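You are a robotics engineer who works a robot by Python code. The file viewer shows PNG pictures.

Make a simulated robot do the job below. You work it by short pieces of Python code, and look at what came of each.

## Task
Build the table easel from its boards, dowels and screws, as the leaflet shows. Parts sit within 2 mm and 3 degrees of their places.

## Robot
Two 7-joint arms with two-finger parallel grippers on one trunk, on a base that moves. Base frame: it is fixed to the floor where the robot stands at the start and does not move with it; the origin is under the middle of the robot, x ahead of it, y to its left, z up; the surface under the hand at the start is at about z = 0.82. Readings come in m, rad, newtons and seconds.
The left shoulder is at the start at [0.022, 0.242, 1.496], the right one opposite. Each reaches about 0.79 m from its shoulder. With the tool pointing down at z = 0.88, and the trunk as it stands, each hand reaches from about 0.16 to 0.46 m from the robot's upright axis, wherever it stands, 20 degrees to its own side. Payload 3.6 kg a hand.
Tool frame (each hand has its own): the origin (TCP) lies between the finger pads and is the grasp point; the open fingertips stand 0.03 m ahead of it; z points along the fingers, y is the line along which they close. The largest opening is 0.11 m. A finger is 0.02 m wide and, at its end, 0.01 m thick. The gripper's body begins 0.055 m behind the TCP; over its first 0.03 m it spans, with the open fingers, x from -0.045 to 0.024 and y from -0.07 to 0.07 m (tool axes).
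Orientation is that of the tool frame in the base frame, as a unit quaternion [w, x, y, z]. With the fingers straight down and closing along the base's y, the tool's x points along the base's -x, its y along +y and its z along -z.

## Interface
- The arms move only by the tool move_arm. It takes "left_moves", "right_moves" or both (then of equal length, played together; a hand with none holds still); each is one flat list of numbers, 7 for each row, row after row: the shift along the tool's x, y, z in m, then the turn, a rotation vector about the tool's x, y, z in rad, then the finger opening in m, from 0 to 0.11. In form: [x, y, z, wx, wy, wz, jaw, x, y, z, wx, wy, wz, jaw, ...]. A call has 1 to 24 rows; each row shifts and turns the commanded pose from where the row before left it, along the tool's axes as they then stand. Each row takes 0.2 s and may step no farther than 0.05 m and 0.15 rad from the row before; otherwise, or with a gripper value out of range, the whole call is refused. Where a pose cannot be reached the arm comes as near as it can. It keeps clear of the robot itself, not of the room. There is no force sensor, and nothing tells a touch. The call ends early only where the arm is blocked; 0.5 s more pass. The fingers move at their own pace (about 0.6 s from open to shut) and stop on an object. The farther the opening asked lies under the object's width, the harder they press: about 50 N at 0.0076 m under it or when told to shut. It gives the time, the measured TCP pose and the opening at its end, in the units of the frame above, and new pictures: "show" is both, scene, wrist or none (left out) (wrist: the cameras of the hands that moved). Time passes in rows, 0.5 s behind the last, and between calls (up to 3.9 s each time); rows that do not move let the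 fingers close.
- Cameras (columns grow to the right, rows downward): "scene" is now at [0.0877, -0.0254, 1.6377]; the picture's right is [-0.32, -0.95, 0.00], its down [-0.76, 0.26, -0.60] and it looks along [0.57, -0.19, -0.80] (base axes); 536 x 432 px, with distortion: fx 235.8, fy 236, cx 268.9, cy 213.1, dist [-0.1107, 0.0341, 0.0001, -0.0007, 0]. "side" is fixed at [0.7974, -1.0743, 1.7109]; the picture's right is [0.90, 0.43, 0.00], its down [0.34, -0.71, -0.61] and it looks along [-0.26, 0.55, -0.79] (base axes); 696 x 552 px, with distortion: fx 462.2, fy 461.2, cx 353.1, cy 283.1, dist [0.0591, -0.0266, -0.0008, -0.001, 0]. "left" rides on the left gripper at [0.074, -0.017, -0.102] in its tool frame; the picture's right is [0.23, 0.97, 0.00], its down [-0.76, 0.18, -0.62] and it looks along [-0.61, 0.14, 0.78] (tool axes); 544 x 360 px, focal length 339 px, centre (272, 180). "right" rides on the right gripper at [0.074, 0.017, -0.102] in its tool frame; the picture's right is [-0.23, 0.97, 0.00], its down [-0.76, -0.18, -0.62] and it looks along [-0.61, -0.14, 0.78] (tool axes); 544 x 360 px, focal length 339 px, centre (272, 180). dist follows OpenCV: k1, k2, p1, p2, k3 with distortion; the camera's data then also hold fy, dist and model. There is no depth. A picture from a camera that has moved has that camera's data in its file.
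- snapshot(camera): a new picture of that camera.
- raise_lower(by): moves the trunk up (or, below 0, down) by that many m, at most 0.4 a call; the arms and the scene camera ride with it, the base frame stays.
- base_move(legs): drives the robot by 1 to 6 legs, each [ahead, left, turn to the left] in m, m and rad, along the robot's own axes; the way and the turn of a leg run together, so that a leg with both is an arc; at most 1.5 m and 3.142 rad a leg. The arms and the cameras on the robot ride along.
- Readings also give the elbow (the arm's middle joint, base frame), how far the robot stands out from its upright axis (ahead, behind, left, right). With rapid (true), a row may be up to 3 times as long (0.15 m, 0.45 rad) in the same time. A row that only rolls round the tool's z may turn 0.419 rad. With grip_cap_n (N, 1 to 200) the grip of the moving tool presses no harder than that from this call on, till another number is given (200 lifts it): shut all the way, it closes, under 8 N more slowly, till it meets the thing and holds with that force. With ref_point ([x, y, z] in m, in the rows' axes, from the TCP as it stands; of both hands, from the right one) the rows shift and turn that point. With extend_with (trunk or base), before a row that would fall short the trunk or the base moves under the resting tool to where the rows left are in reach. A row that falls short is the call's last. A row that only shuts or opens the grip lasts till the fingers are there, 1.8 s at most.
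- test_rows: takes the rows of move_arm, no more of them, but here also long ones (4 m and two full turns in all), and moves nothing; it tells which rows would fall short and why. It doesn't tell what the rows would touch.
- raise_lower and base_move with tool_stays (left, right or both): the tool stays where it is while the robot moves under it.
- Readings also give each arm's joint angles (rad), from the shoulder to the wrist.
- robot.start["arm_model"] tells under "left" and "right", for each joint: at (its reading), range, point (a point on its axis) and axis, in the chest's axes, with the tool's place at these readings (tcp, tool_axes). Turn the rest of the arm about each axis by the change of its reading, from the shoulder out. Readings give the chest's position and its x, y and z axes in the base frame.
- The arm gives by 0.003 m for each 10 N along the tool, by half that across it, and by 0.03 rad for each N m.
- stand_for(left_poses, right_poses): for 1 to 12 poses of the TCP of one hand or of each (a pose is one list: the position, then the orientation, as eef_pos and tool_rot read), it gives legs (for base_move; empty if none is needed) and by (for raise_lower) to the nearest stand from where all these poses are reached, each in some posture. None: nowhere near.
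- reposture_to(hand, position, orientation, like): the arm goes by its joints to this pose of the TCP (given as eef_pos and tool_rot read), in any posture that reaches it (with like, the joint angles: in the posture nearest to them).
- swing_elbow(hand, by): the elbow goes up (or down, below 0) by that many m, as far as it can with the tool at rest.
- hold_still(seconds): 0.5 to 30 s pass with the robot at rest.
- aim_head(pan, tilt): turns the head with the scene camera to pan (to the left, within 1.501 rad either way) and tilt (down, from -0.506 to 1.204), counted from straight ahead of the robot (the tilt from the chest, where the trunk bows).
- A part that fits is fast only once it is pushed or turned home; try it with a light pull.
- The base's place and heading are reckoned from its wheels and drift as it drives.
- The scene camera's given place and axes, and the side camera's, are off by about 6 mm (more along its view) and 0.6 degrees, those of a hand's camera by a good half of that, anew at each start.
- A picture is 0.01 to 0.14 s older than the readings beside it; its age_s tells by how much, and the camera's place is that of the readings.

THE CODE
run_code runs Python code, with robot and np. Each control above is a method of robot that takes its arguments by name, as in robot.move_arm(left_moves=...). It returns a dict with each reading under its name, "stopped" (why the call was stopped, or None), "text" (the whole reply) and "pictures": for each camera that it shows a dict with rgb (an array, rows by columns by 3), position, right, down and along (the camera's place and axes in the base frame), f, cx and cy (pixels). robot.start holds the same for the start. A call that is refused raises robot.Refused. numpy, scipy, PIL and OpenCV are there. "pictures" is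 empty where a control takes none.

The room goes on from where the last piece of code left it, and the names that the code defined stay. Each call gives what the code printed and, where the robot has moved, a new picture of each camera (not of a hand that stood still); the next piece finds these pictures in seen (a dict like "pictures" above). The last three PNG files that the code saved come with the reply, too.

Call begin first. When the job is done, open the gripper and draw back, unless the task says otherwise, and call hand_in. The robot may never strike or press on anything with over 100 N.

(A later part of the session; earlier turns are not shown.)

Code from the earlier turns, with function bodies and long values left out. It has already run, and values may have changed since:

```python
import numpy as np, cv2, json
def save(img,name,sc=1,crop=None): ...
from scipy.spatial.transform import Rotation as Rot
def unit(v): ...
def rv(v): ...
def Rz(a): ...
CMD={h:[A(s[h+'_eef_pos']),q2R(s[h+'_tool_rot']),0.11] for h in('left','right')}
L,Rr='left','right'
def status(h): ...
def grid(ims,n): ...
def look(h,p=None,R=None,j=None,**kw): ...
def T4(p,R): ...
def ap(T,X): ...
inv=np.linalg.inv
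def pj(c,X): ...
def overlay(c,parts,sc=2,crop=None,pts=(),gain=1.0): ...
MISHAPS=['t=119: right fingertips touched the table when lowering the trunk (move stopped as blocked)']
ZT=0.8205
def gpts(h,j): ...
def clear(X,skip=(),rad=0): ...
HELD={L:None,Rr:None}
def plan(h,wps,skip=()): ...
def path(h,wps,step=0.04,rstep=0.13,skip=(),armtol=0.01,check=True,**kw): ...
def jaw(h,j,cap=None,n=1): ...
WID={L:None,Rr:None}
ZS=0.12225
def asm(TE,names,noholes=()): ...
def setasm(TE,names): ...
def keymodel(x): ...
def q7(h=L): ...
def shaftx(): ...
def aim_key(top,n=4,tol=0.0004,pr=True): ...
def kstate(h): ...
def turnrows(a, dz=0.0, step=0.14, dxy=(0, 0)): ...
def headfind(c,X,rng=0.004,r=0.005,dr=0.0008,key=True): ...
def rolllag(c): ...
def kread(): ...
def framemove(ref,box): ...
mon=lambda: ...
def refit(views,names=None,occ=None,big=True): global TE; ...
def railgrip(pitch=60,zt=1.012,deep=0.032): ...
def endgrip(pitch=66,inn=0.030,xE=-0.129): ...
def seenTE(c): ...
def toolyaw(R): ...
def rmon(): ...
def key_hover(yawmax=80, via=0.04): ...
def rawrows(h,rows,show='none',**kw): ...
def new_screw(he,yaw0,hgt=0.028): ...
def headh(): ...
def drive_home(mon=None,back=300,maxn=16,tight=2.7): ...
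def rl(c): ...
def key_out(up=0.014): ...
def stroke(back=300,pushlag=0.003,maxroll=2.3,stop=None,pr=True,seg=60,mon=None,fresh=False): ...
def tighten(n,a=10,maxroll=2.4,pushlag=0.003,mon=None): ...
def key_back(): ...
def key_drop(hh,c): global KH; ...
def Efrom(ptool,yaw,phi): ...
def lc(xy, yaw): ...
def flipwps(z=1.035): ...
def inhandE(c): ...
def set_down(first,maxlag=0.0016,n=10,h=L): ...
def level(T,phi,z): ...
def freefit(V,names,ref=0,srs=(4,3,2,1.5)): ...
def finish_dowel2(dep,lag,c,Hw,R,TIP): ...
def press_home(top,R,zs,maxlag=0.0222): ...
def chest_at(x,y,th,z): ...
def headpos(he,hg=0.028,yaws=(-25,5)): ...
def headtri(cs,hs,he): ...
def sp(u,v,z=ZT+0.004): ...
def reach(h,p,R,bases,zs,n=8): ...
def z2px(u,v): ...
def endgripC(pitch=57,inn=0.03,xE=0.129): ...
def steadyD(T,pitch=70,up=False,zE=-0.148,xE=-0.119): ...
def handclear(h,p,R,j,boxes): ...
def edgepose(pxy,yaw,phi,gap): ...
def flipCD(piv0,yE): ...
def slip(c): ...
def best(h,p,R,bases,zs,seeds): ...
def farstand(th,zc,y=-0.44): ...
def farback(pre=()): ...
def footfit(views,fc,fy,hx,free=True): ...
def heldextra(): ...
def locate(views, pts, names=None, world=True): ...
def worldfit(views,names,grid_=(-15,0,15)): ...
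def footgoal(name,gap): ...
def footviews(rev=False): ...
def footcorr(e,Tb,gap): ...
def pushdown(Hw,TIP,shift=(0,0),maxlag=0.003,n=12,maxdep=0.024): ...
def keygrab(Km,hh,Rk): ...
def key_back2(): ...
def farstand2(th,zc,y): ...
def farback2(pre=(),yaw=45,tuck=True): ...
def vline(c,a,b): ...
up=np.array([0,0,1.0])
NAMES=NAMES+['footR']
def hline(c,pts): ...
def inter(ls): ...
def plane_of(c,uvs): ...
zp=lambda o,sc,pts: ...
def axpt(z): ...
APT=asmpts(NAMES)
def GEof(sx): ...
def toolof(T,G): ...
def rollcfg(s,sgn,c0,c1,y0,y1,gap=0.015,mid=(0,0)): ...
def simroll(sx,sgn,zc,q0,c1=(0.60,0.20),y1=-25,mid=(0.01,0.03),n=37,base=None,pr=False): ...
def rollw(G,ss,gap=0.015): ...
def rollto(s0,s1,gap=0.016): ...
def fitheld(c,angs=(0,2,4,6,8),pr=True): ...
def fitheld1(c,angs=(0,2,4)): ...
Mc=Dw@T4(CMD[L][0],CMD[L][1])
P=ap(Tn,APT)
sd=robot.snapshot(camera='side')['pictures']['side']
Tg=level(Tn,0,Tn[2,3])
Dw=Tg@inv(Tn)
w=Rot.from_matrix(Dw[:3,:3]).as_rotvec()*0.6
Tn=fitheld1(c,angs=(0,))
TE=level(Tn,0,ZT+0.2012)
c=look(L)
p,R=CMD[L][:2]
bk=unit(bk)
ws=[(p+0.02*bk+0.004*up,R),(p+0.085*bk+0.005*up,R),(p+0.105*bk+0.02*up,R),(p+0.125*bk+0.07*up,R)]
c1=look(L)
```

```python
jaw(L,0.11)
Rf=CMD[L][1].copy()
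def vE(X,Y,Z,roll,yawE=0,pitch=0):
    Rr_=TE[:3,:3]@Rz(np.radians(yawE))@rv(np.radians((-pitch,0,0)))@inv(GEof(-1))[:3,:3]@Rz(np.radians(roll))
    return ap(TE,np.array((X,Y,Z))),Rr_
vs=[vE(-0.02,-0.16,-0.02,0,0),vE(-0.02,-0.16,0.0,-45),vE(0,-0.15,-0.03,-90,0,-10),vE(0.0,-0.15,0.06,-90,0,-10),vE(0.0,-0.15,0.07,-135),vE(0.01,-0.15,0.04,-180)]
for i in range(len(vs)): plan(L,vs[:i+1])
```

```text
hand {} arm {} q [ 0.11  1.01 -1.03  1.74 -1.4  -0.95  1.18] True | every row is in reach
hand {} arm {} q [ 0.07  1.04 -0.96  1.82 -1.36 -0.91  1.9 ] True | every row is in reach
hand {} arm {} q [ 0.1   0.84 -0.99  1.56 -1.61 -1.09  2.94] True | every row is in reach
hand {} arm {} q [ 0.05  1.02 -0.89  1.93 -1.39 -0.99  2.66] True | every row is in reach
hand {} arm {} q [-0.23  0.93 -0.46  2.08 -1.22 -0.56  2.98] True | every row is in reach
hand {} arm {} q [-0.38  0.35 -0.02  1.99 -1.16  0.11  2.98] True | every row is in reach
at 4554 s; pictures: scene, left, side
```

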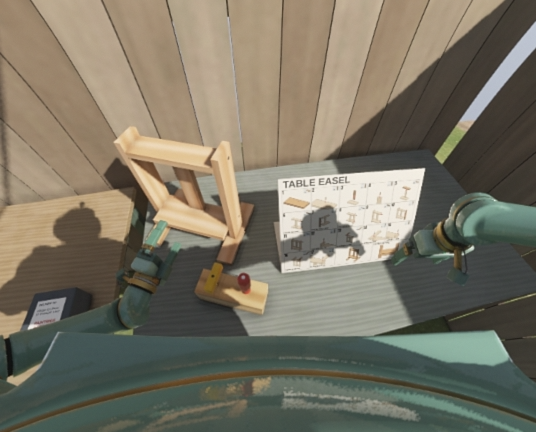

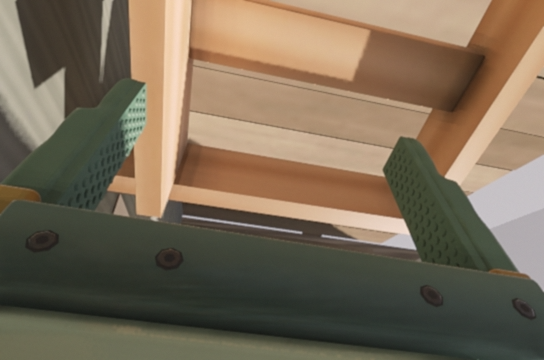

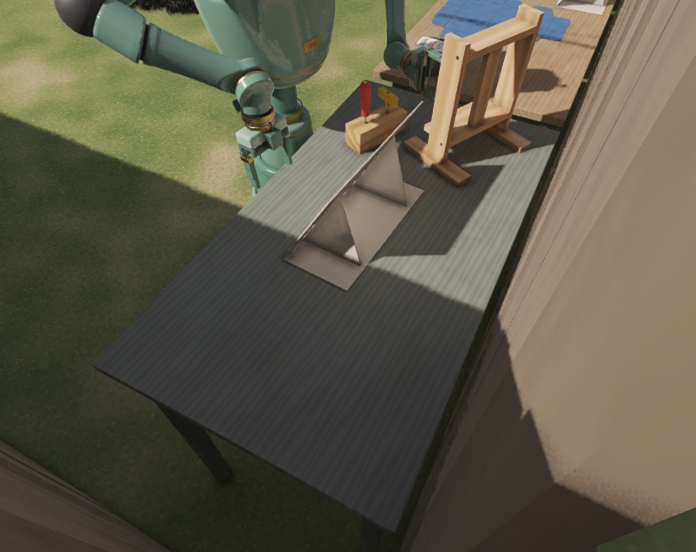

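```python
vs=[vE(-0.02,-0.16,-0.02,0,0),vE(-0.02,-0.15,-0.01,45),vE(0,-0.14,-0.05,90,0,0),vE(0.0,-0.15,0.04,90,0,0),vE(0.0,-0.15,0.05,135),vE(0.01,-0.15,0.04,180)]
plan(L,vs)
V=[look(L)]+[look(L,*v) for v in vs]
refit(V,NAMES,big=False)
r=freefit(V,NAMES)
save(grid([overlay(c,asm(TE,NAMES),sc=1) for c in V[1:]],2),'a.png',1)
```

```text
hand {} arm {} q [ 0.35  1.11 -1.27  1.99 -1.06 -1.06 -2.19] True | every row is in reach
fit n 2495 med px 0.27 in 0.71 x [ -1.5    1.71  -0.39  -2.39  -0.75 -14.62] sd [0.18 0.19 0.18 0.69 0.77 0.83]
inliers 0.87
mast shift mm (E) [-0.2  1.2  0.4] turn deg [-0.34  0.02  5.05]
rail shift mm (E) [-0.6  0.3  0.6] turn deg [ 0.77  0.03 -0.12]
upL shift mm (E) [ 0.7 -0.4  0.3] turn deg [0.35 0.31 0.11]
upR shift mm (E) [-0.6 -1.1  0. ] turn deg [-0.25  0.13 -0.44]
footL shift mm (E) [-0.  -0.2 -0.3] turn deg [-0.39  0.33 -1.07]
footR shift mm (E) [-0.2  0.1  0.1] turn deg [ 0.18 -0.3  -0.13]
at 4566 s; pictures: scene, left, side, a.png
```

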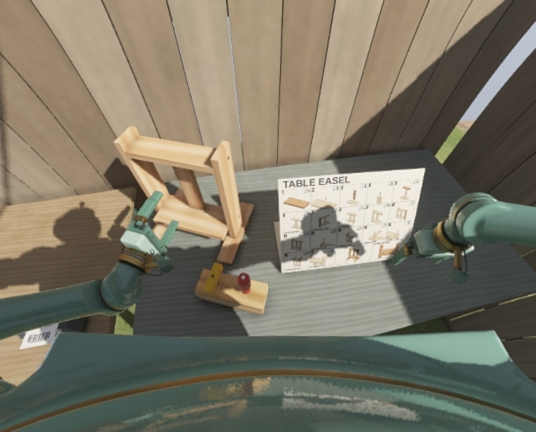

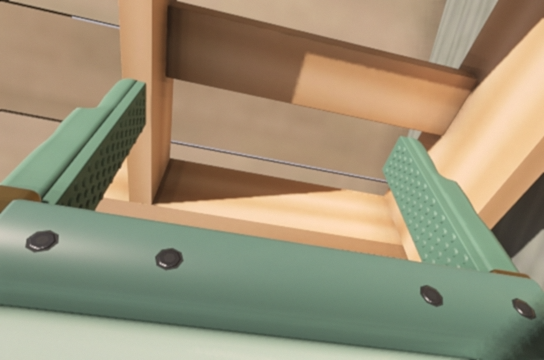

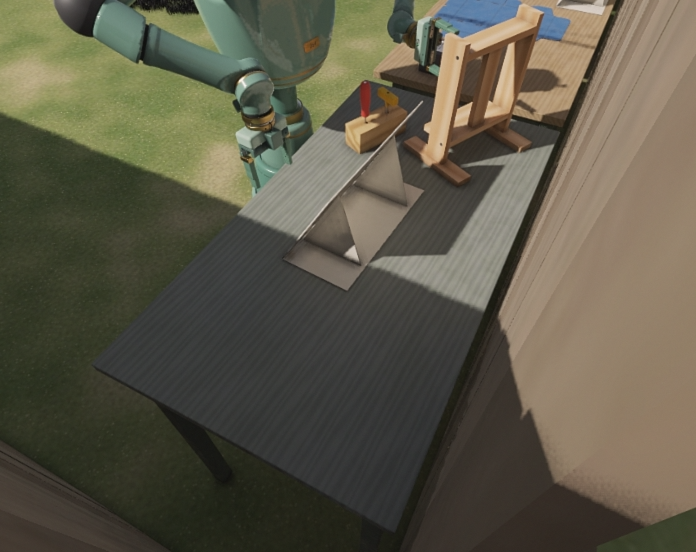

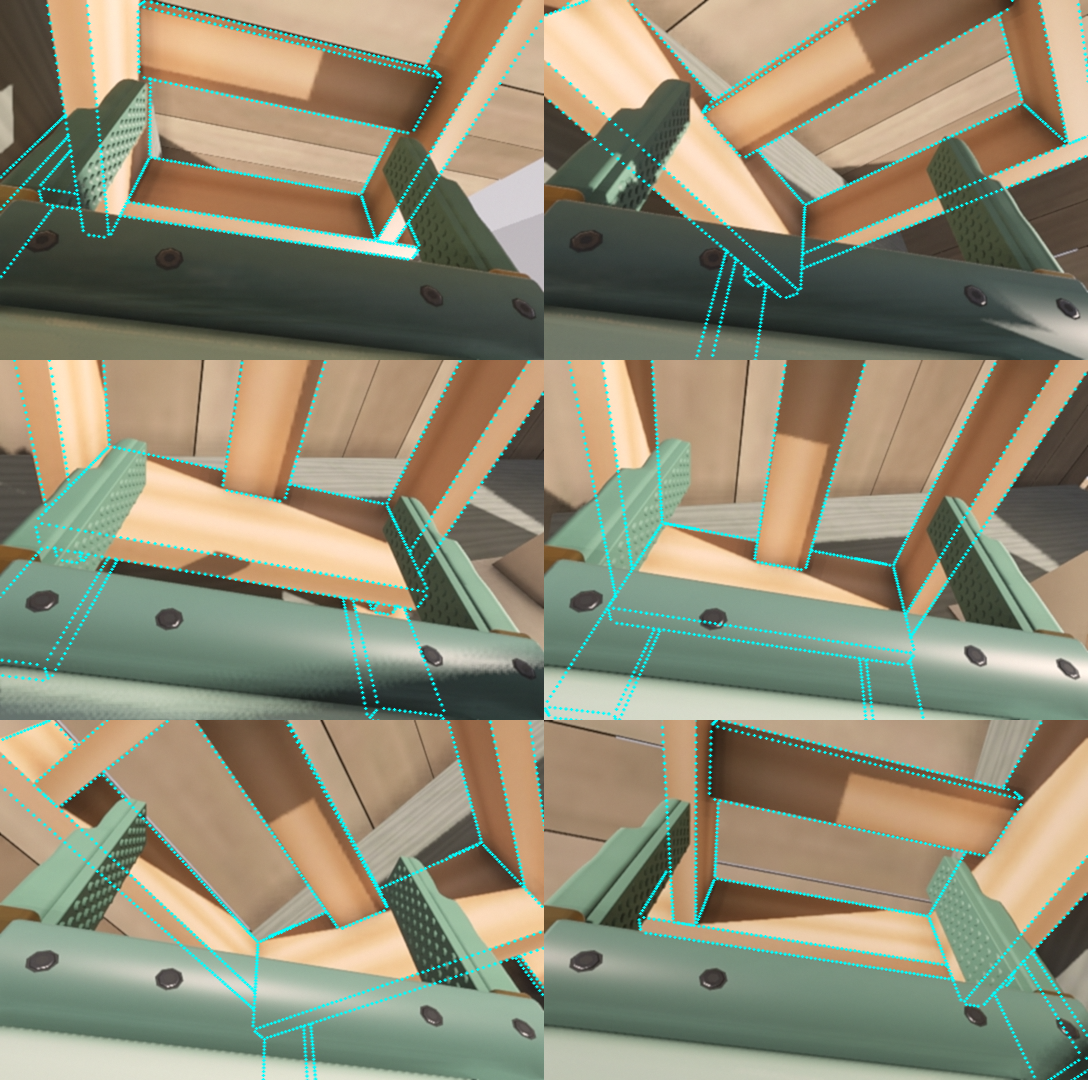

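```python
def rectE(c,Z,xr=(-0.06,0.06),yr=(-0.04,0.035),res=0.000125):
    xs=np.arange(xr[0],xr[1],res); ys=np.arange(yr[1],yr[0],-res)
    XX,YY=np.meshgrid(xs,ys); P=ap(TE,np.c_[XX.ravel(),YY.ravel(),np.full(XX.size,Z)])
    uv=pj(c,P).astype(np.float32)
    im=cv2.remap(c['rgb'],uv[:,0].reshape(XX.shape),uv[:,1].reshape(XX.shape),cv2.INTER_CUBIC).copy()
    def px(x,y): return int(round((x-xr[0])/res)),int(round((yr[1]-y)/res))
    for x in np.arange(-0.06,0.06,0.004):
        for y in (-0.009,0.023): cv2.circle(im,px(x,y),1,(0,255,255),-1)
    for x in (-0.025,0.025): cv2.circle(im,px(x,-0.009),3,(255,0,0),-1)
    return im
save(grid([rectE(V[3],-ZS+0.009),rectE(V[4],-ZS+0.009)],1),'a.png')
```

```text
at 4566 s; pictures: a.png
```

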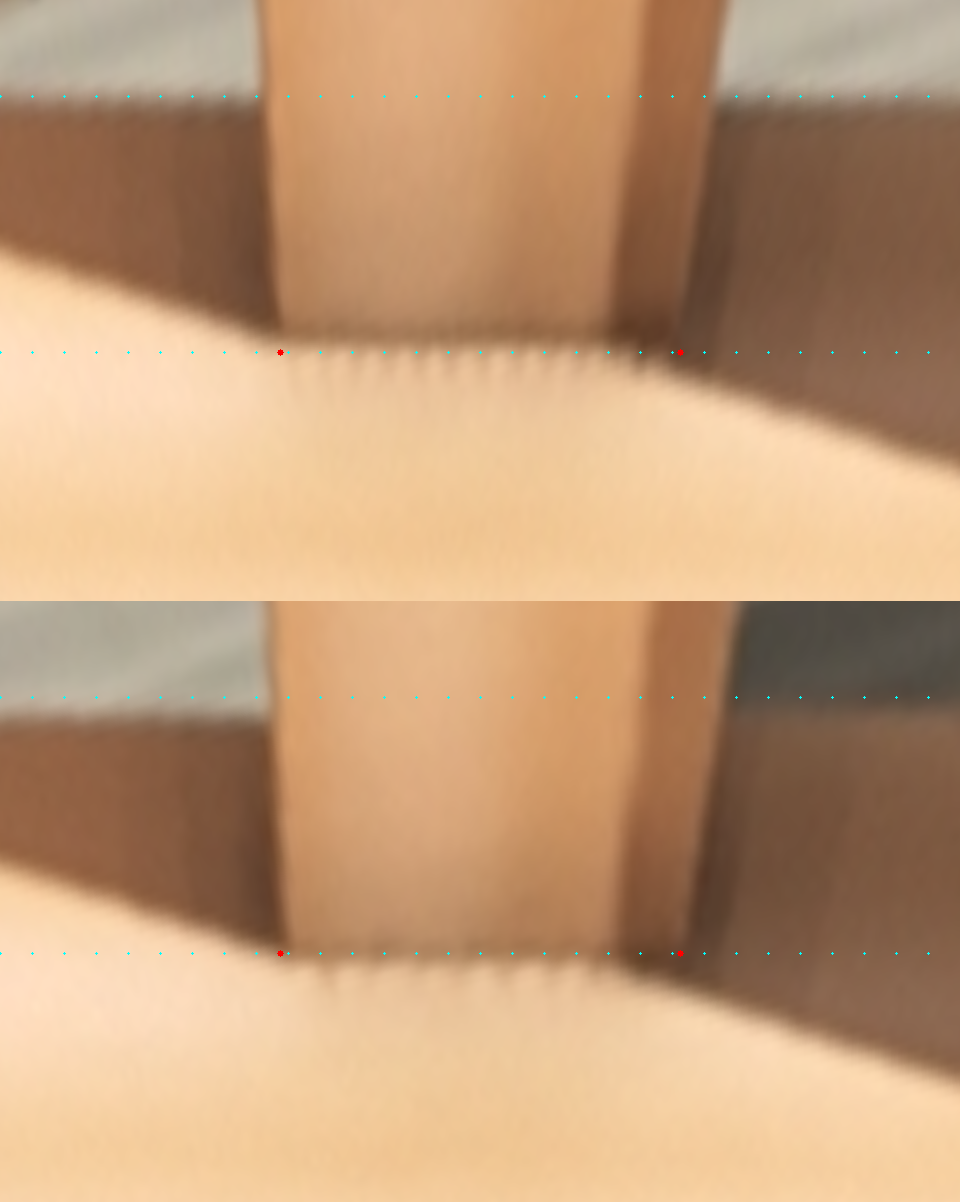

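```python
vs2=[vE(0.0,-0.14,0.04,135),vE(0,-0.13,0.02,90,0,10),vE(0.0,-0.085,-0.05,90,0,25),vE(0.02,-0.085,-0.045,90,15,28),vE(-0.02,-0.085,-0.045,90,-15,28)]
for i in range(2,len(vs2)+1): plan(L,vs2[:i])
```

```text
hand {} arm {} q [ 0.29  1.11 -1.11  1.97 -0.91 -0.8  -0.85] True | every row is in reach
hand {} arm {} q [ 0.51  0.96 -1.25  1.75 -0.5  -0.62 -1.22] True | every row is in reach
hand {} arm {} q [ 0.48  0.84 -1.21  1.84 -0.16 -1.08 -1.25] True | every row is in reach
hand {} arm {} q [ 0.54  1.04 -1.2   1.65 -0.7  -0.14 -1.32] True | every row is in reach
at 4566 s; pictures: scene, side
```

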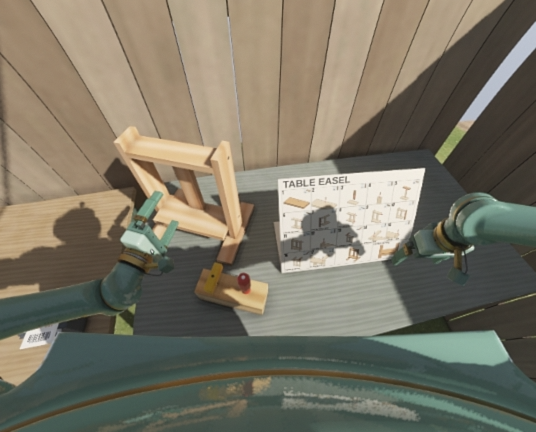

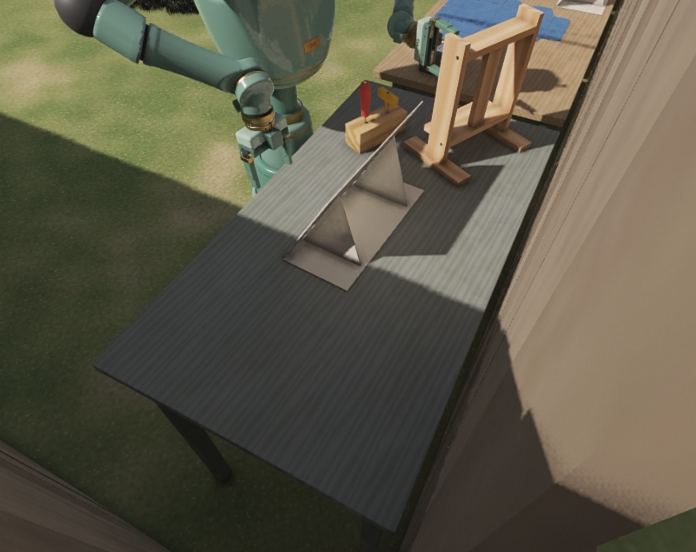

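```python
path(L,vs2[:2],quiet=True)
V2=[look(L,*vs2[2]),look(L,*vs2[3])]
save(grid([rectE(c,-ZS+0.009) for c in V2],1),'a.png')
save(grid([c['rgb'] for c in V2],1),'b.png',2)
```

```text
at 4573 s; pictures: scene, left, side, a.png, b.png
```

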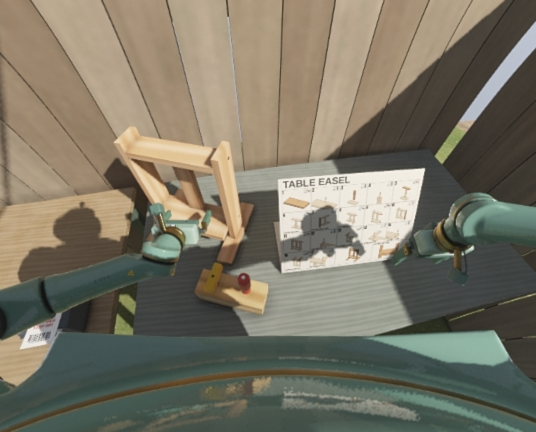

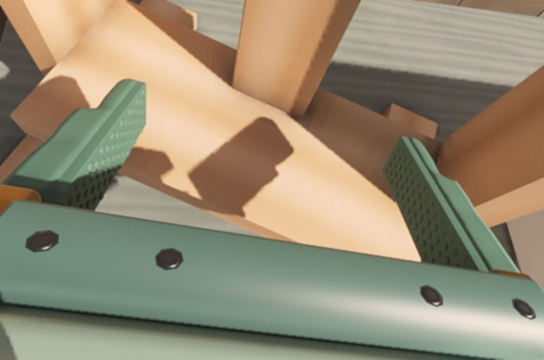

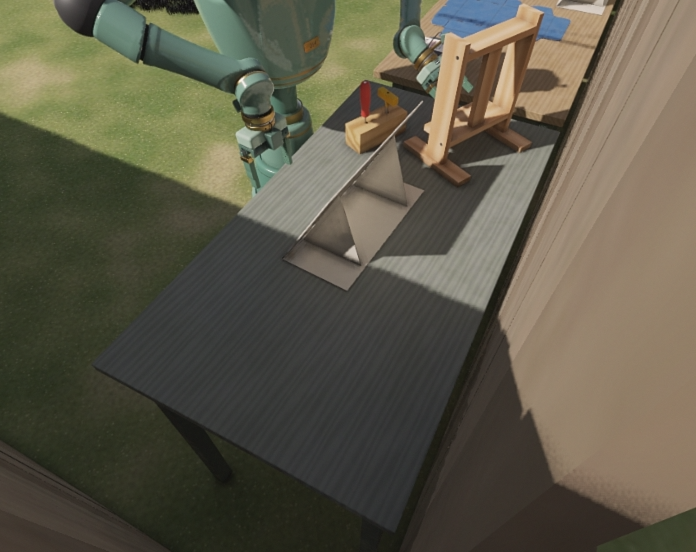

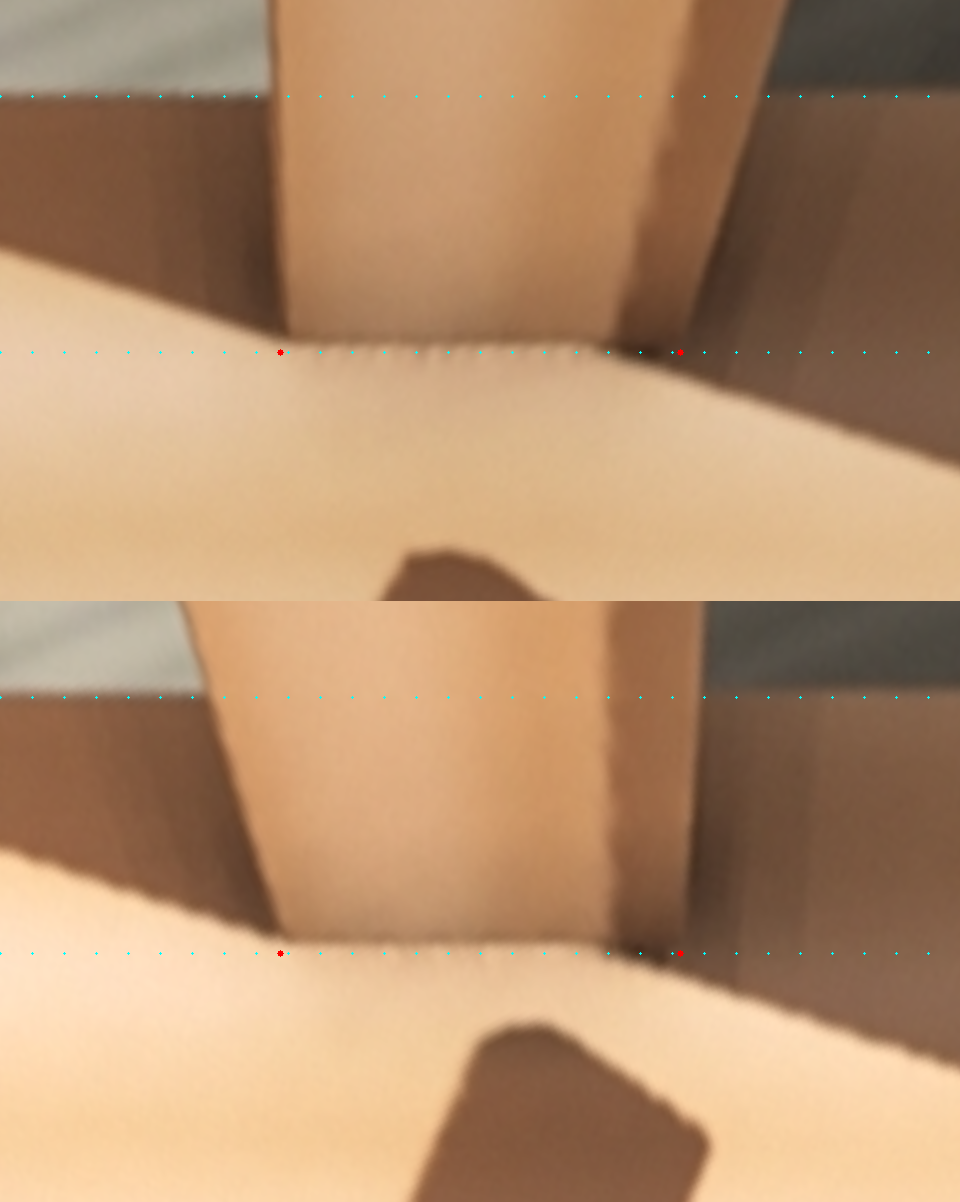

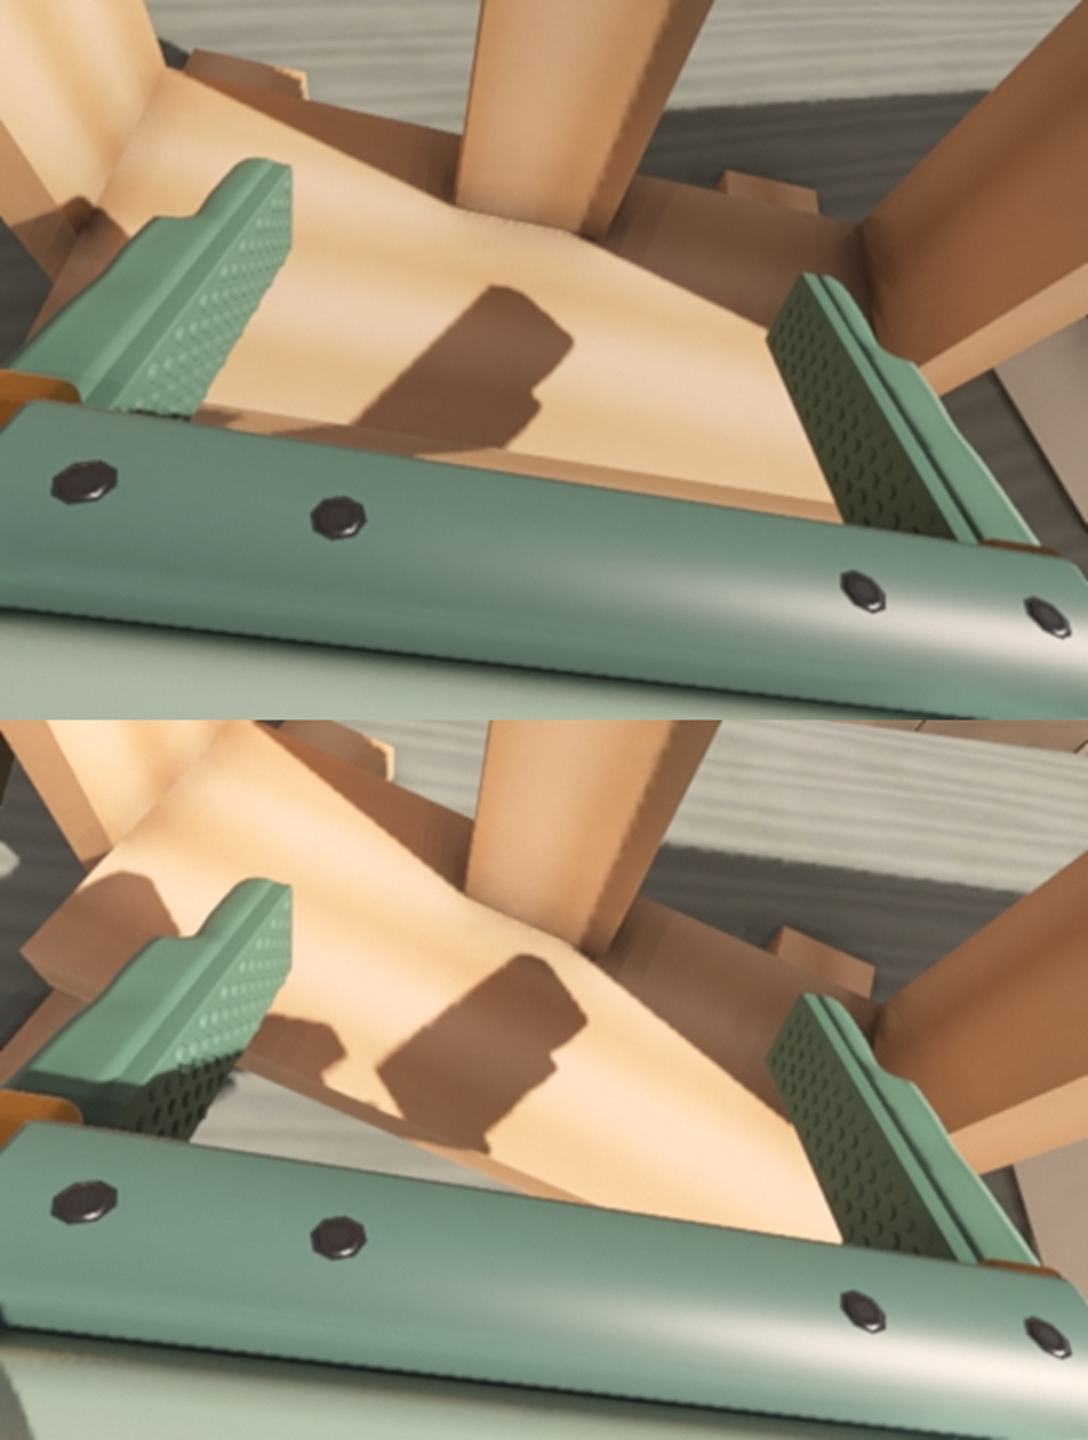

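```python
def slope(im,x0,x1,y0,hw=16):
    g=cv2.GaussianBlur(im.astype(np.float32),(0,0),3); xs=[];ys=[]
    for x in range(x0,x1,6):
        col=g[y0-hw:y0+hw+1,x-3:x+4].mean(1); d_=np.linalg.norm(np.gradient(col,axis=0),axis=1); k=int(np.argmax(d_[1:-1]))+1
        den=d_[k-1]-2*d_[k]+d_[k+1]; ys.append(y0-hw+k+(0.5*(d_[k-1]-d_[k+1])/den if den else 0)); xs.append(x)
    return np.array(xs),np.array(ys)
def rect0(c,Z,xr=(-0.06,0.06),yr=(-0.04,0.035),res=0.000125):
    xs=np.arange(xr[0],xr[1],res); ys=np.arange(yr[1],yr[0],-res); XX,YY=np.meshgrid(xs,ys)
    uv=pj(c,ap(TE,np.c_[XX.ravel(),YY.ravel(),np.full(XX.size,Z)])).astype(np.float32)
    return cv2.remap(c['rgb'],uv[:,0].reshape(XX.shape),uv[:,1].reshape(XX.shape),cv2.INTER_CUBIC)
for c in V2+[V[3],V[4]]:
    im=rect0(c,-ZS+0.009)
    xm,ym=slope(im,310,585,348)
    a,b_=slope(im,10,170,100,24); a2,b2=slope(im,800,950,100,24)
    pm=np.polyfit(xm,ym,1); pl=np.polyfit(np.r_[a,a2],np.r_[b_,b2],1)
    print('twist deg %.2f'%-np.degrees(pm[0]-pl[0]),' front face to back edge mm %.1f'%((np.polyval(pm,480)-np.polyval(pl,480))*0.125))
wo=[vE(0,-0.13,0.0,90,0,20),vE(-0.02,-0.19,0.06,90,0,15),vE(-0.06,-0.22,0.11,90,0,15)]
plan(L,wo); path(L,wo)
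```

```text
twist deg 0.09  front face to back edge mm 31.6
twist deg -0.01  front face to back edge mm 31.7
twist deg -0.22  front face to back edge mm 31.1
twist deg -0.17  front face to back edge mm 31.4
hand {} arm {} q [ 0.22  1.67 -1.12  2.32 -0.91 -0.85 -0.56] True | every row is in reach
left t 4574.9 p [0.4236 0.3494 1.1314] err mm [-1.295   0.0633  0.5794] rot deg [ 0.16 -0.1  -0.5 ] w 0.11 q [ 0.2   1.68 -1.1   2.32 -0.92 -0.86 -0.54]
at 4575 s; pictures: scene, left, side
```

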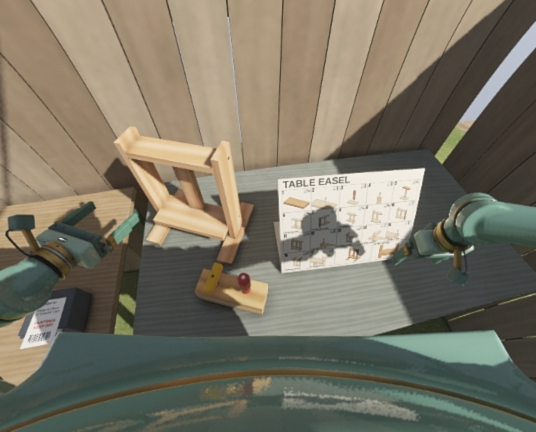

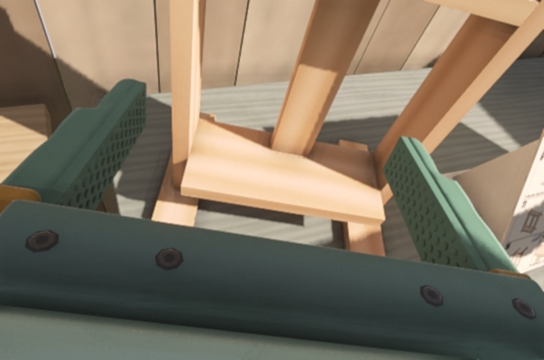

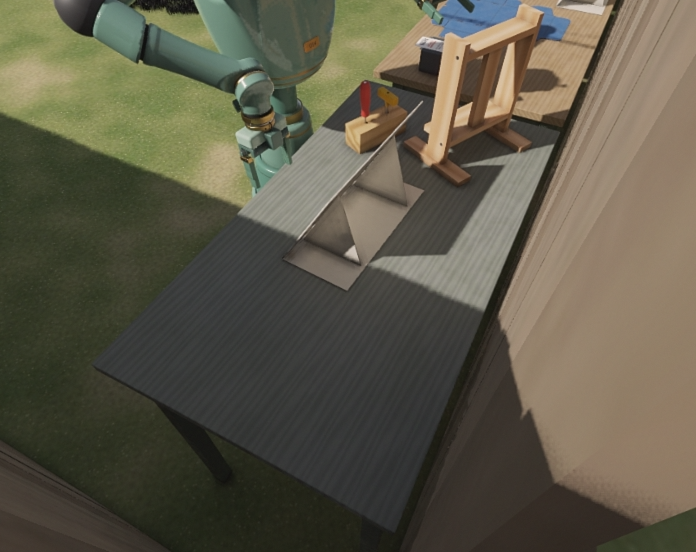

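```python
wo=[vE(-0.20,-0.20,0.10,90,-10,15),vE(-0.27,-0.13,0.09,90,-35,10)]
plan(L,wo[:1]); plan(L,wo)
path(L,wo[:1]); cA=look(L)
s0=robot.start['pictures']['side']['rgb']; s1=robot.snapshot(camera='side')['pictures']['side']['rgb']
save(grid([s0[:420,200:640],s1[:420,200:640]],2),'a.png',1.5 if False else 2)
print(MISHAPS)
```

```text
hand {} arm {} q [ 0.2   1.64 -0.95  1.71 -2.02 -0.7   0.6 ] True | every row is in reach
hand {} arm {} q [ 0.96  0.88 -1.04  0.19 -2.79 -1.93  1.8 ] False | every row is in reach
left t 4576.1 p [0.5054 0.4671 1.1201] err mm [ 0.5764  1.13   -0.5   ] rot deg [-0.02 -0.3   0.01] w 0.11 q [ 0.19  1.65 -0.95  1.71 -2.01 -0.71  0.6 ]
['t=119: right fingertips touched the table when lowering the trunk (move stopped as blocked)', 't=570: ledge swivelled ~40 deg on its dowel while turning the frame; its corner pressed on the table (~30 N)', 't~2120: base drive stopped by its scanner as the right elbow neared the side fence; no contact seen', 't~2850-2970: key rode on the right rail-end screw head for three strokes before entering; then seated', 't~3650: key rode on the left foot screw head for two strokes; then seated']
at 4577 s; pictures: scene, left, side, a.png
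```

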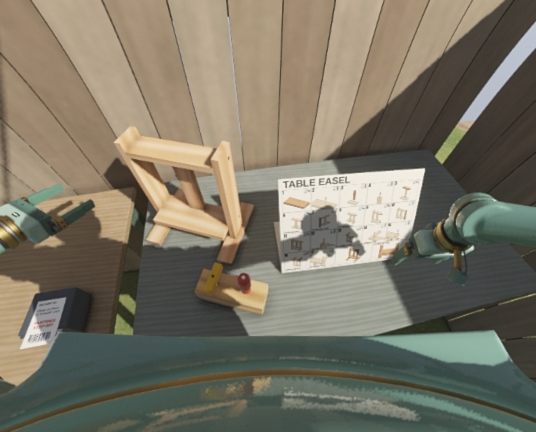

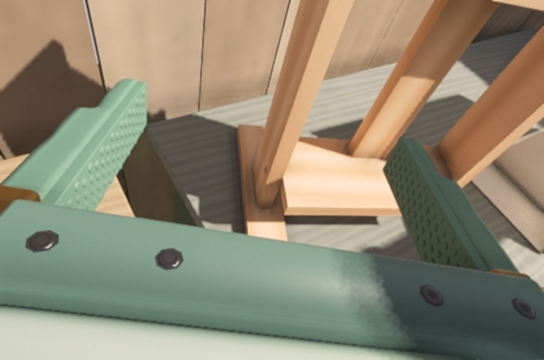

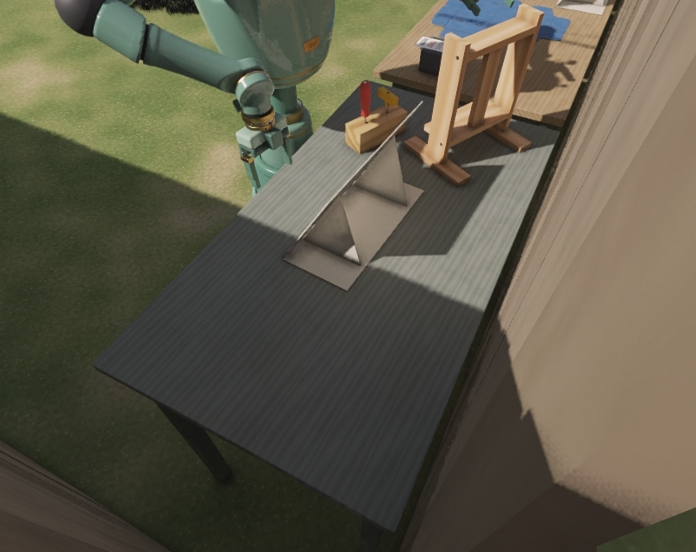

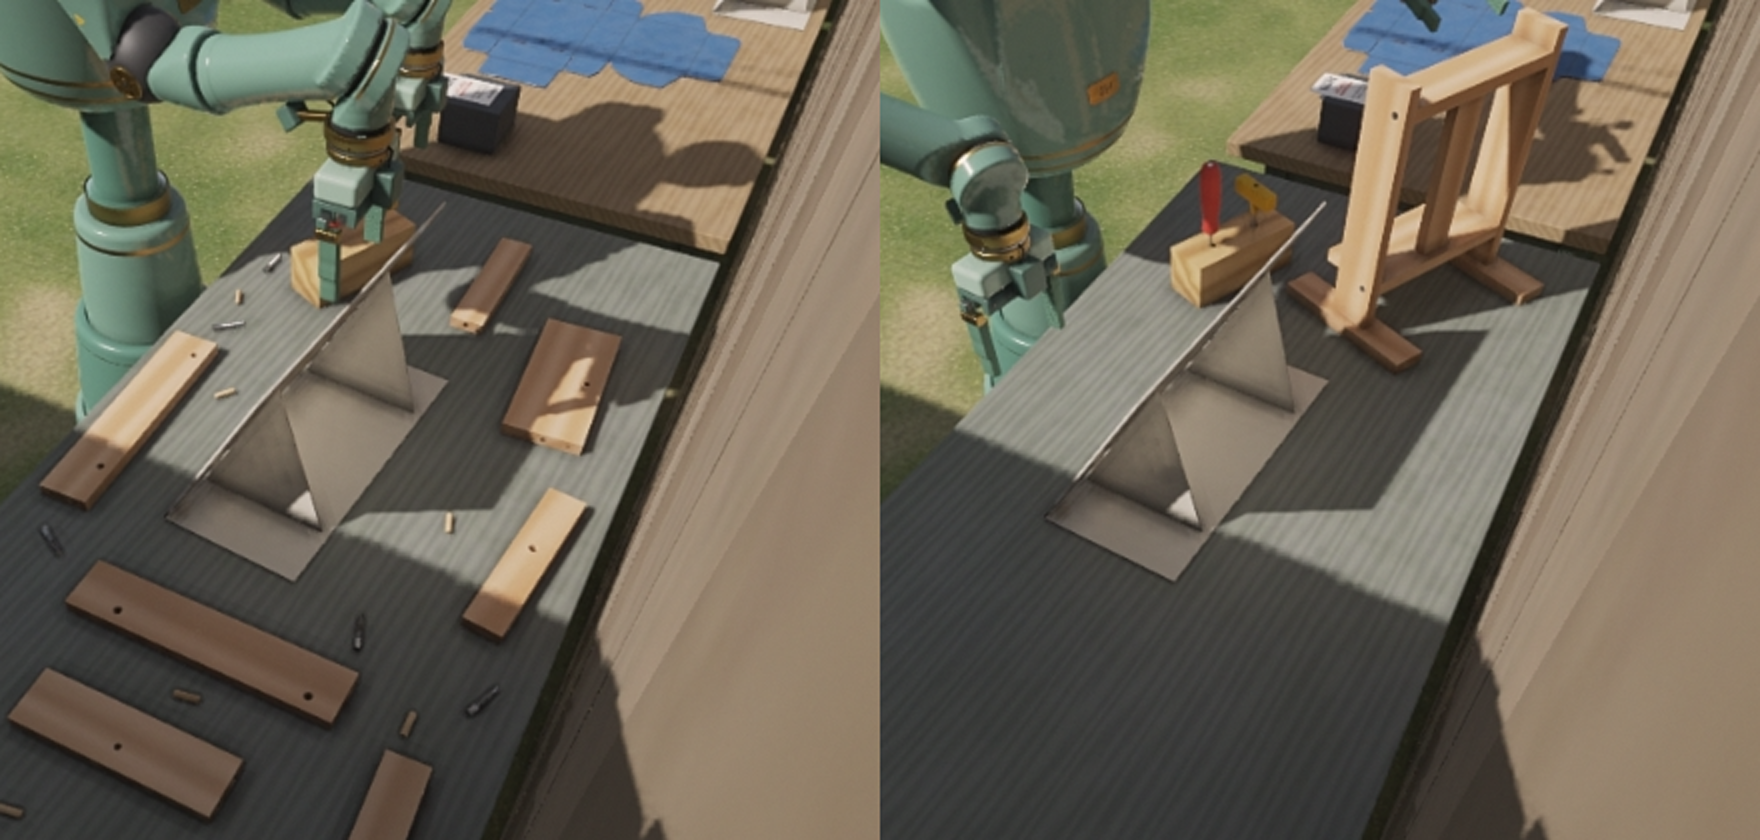

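```python
p,R=CMD[L][:2]
wo=[(np.array((0.40,0.53,1.15)),R)]
plan(L,wo); path(L,wo)
jaw(Rr,0.11)
robot.hold_still(seconds=5)
s2=robot.snapshot(camera='side')['pictures']['side']['rgb']
d_=np.abs(cv2.GaussianBlur(s2[35:190,400:545].astype(np.float32),(0,0),1)-cv2.GaussianBlur(s1[35:190,400:545].astype(np.float32),(0,0),1)).mean(2)
print('median change in the easel part of the side picture',np.median(d_))
save(s2,'a.png',4,crop=(330,0,570,200))
status(L); status(Rr)
```

```text
hand {} arm {} q [ 0.17  1.94 -1.31  1.82 -1.73 -1.21  0.64] True | every row is in reach
left t 4577.8 p [0.3995 0.5293 1.1495] err mm [-0.463  -0.7203 -0.5   ] rot deg [-0.01 -0.33  0.2 ] w 0.11 q [ 0.22  1.94 -1.35  1.82 -1.76 -1.19  0.65]
median change in the easel part of the side picture 0.35224915
left t 4578.3 p [0.3997 0.529  1.1493] err mm [-0.3003 -0.9516 -0.7   ] rot deg [-0.01 -0.33  0.2 ] w 0.11 q [ 0.22  1.94 -1.35  1.81 -1.76 -1.19  0.65]
right t 4578.3 p [ 0.2532 -0.3497  1.0185] err mm [ 0.3513  0.8524 -1.9   ] rot deg [0.02 0.11 0.  ] w 0.1097 q [ 1.57  1.34 -2.14  2.12  1.47 -1.19  1.23]
at 4583 s; pictures: scene, right, left, side, a.png
```

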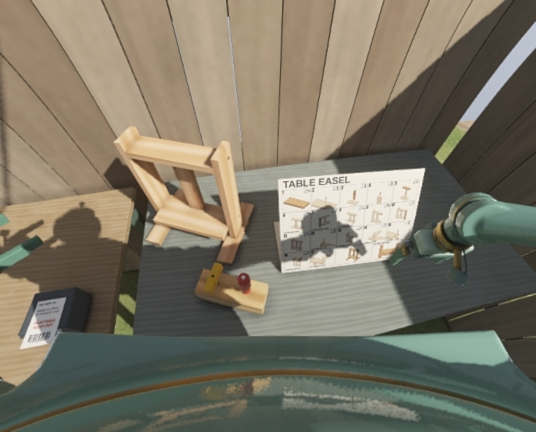

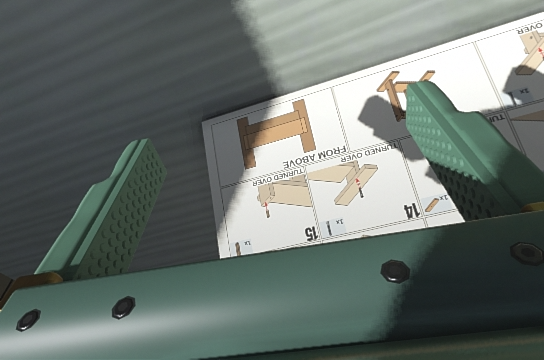

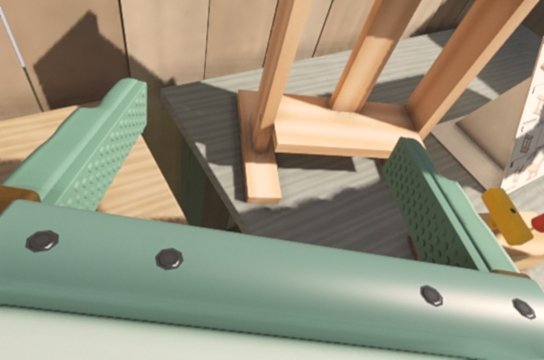

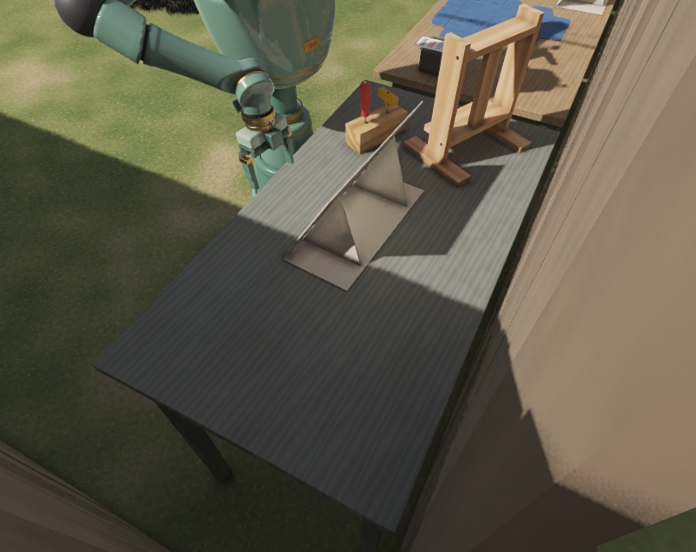

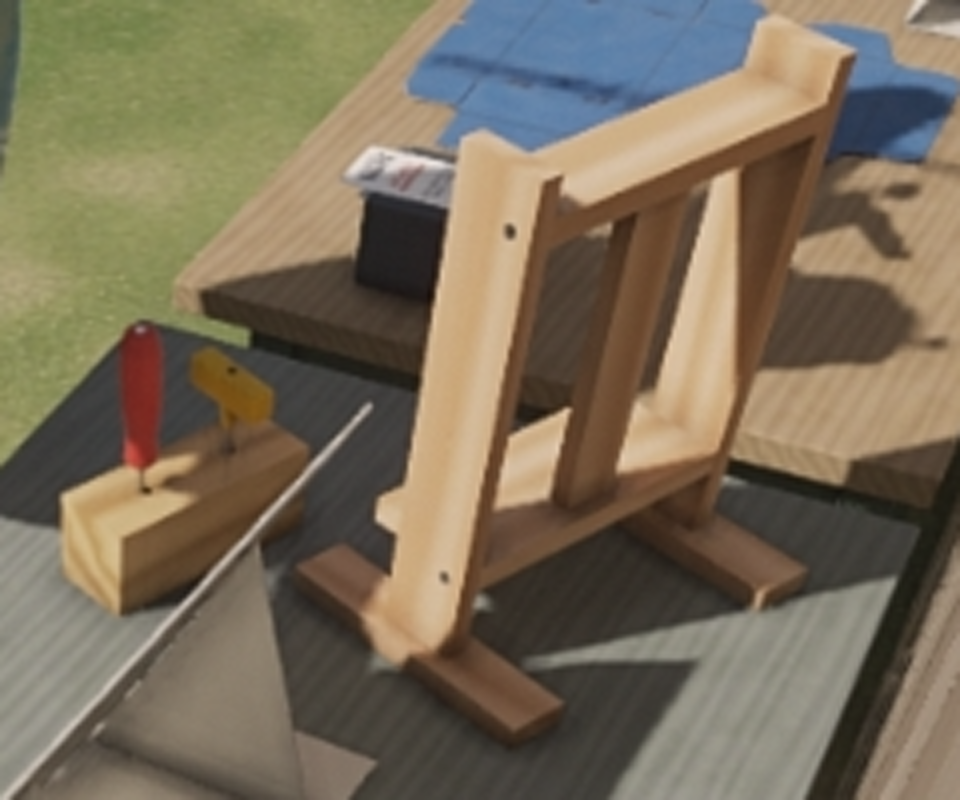

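Request:
hand_in()

```text
Handed in.
```

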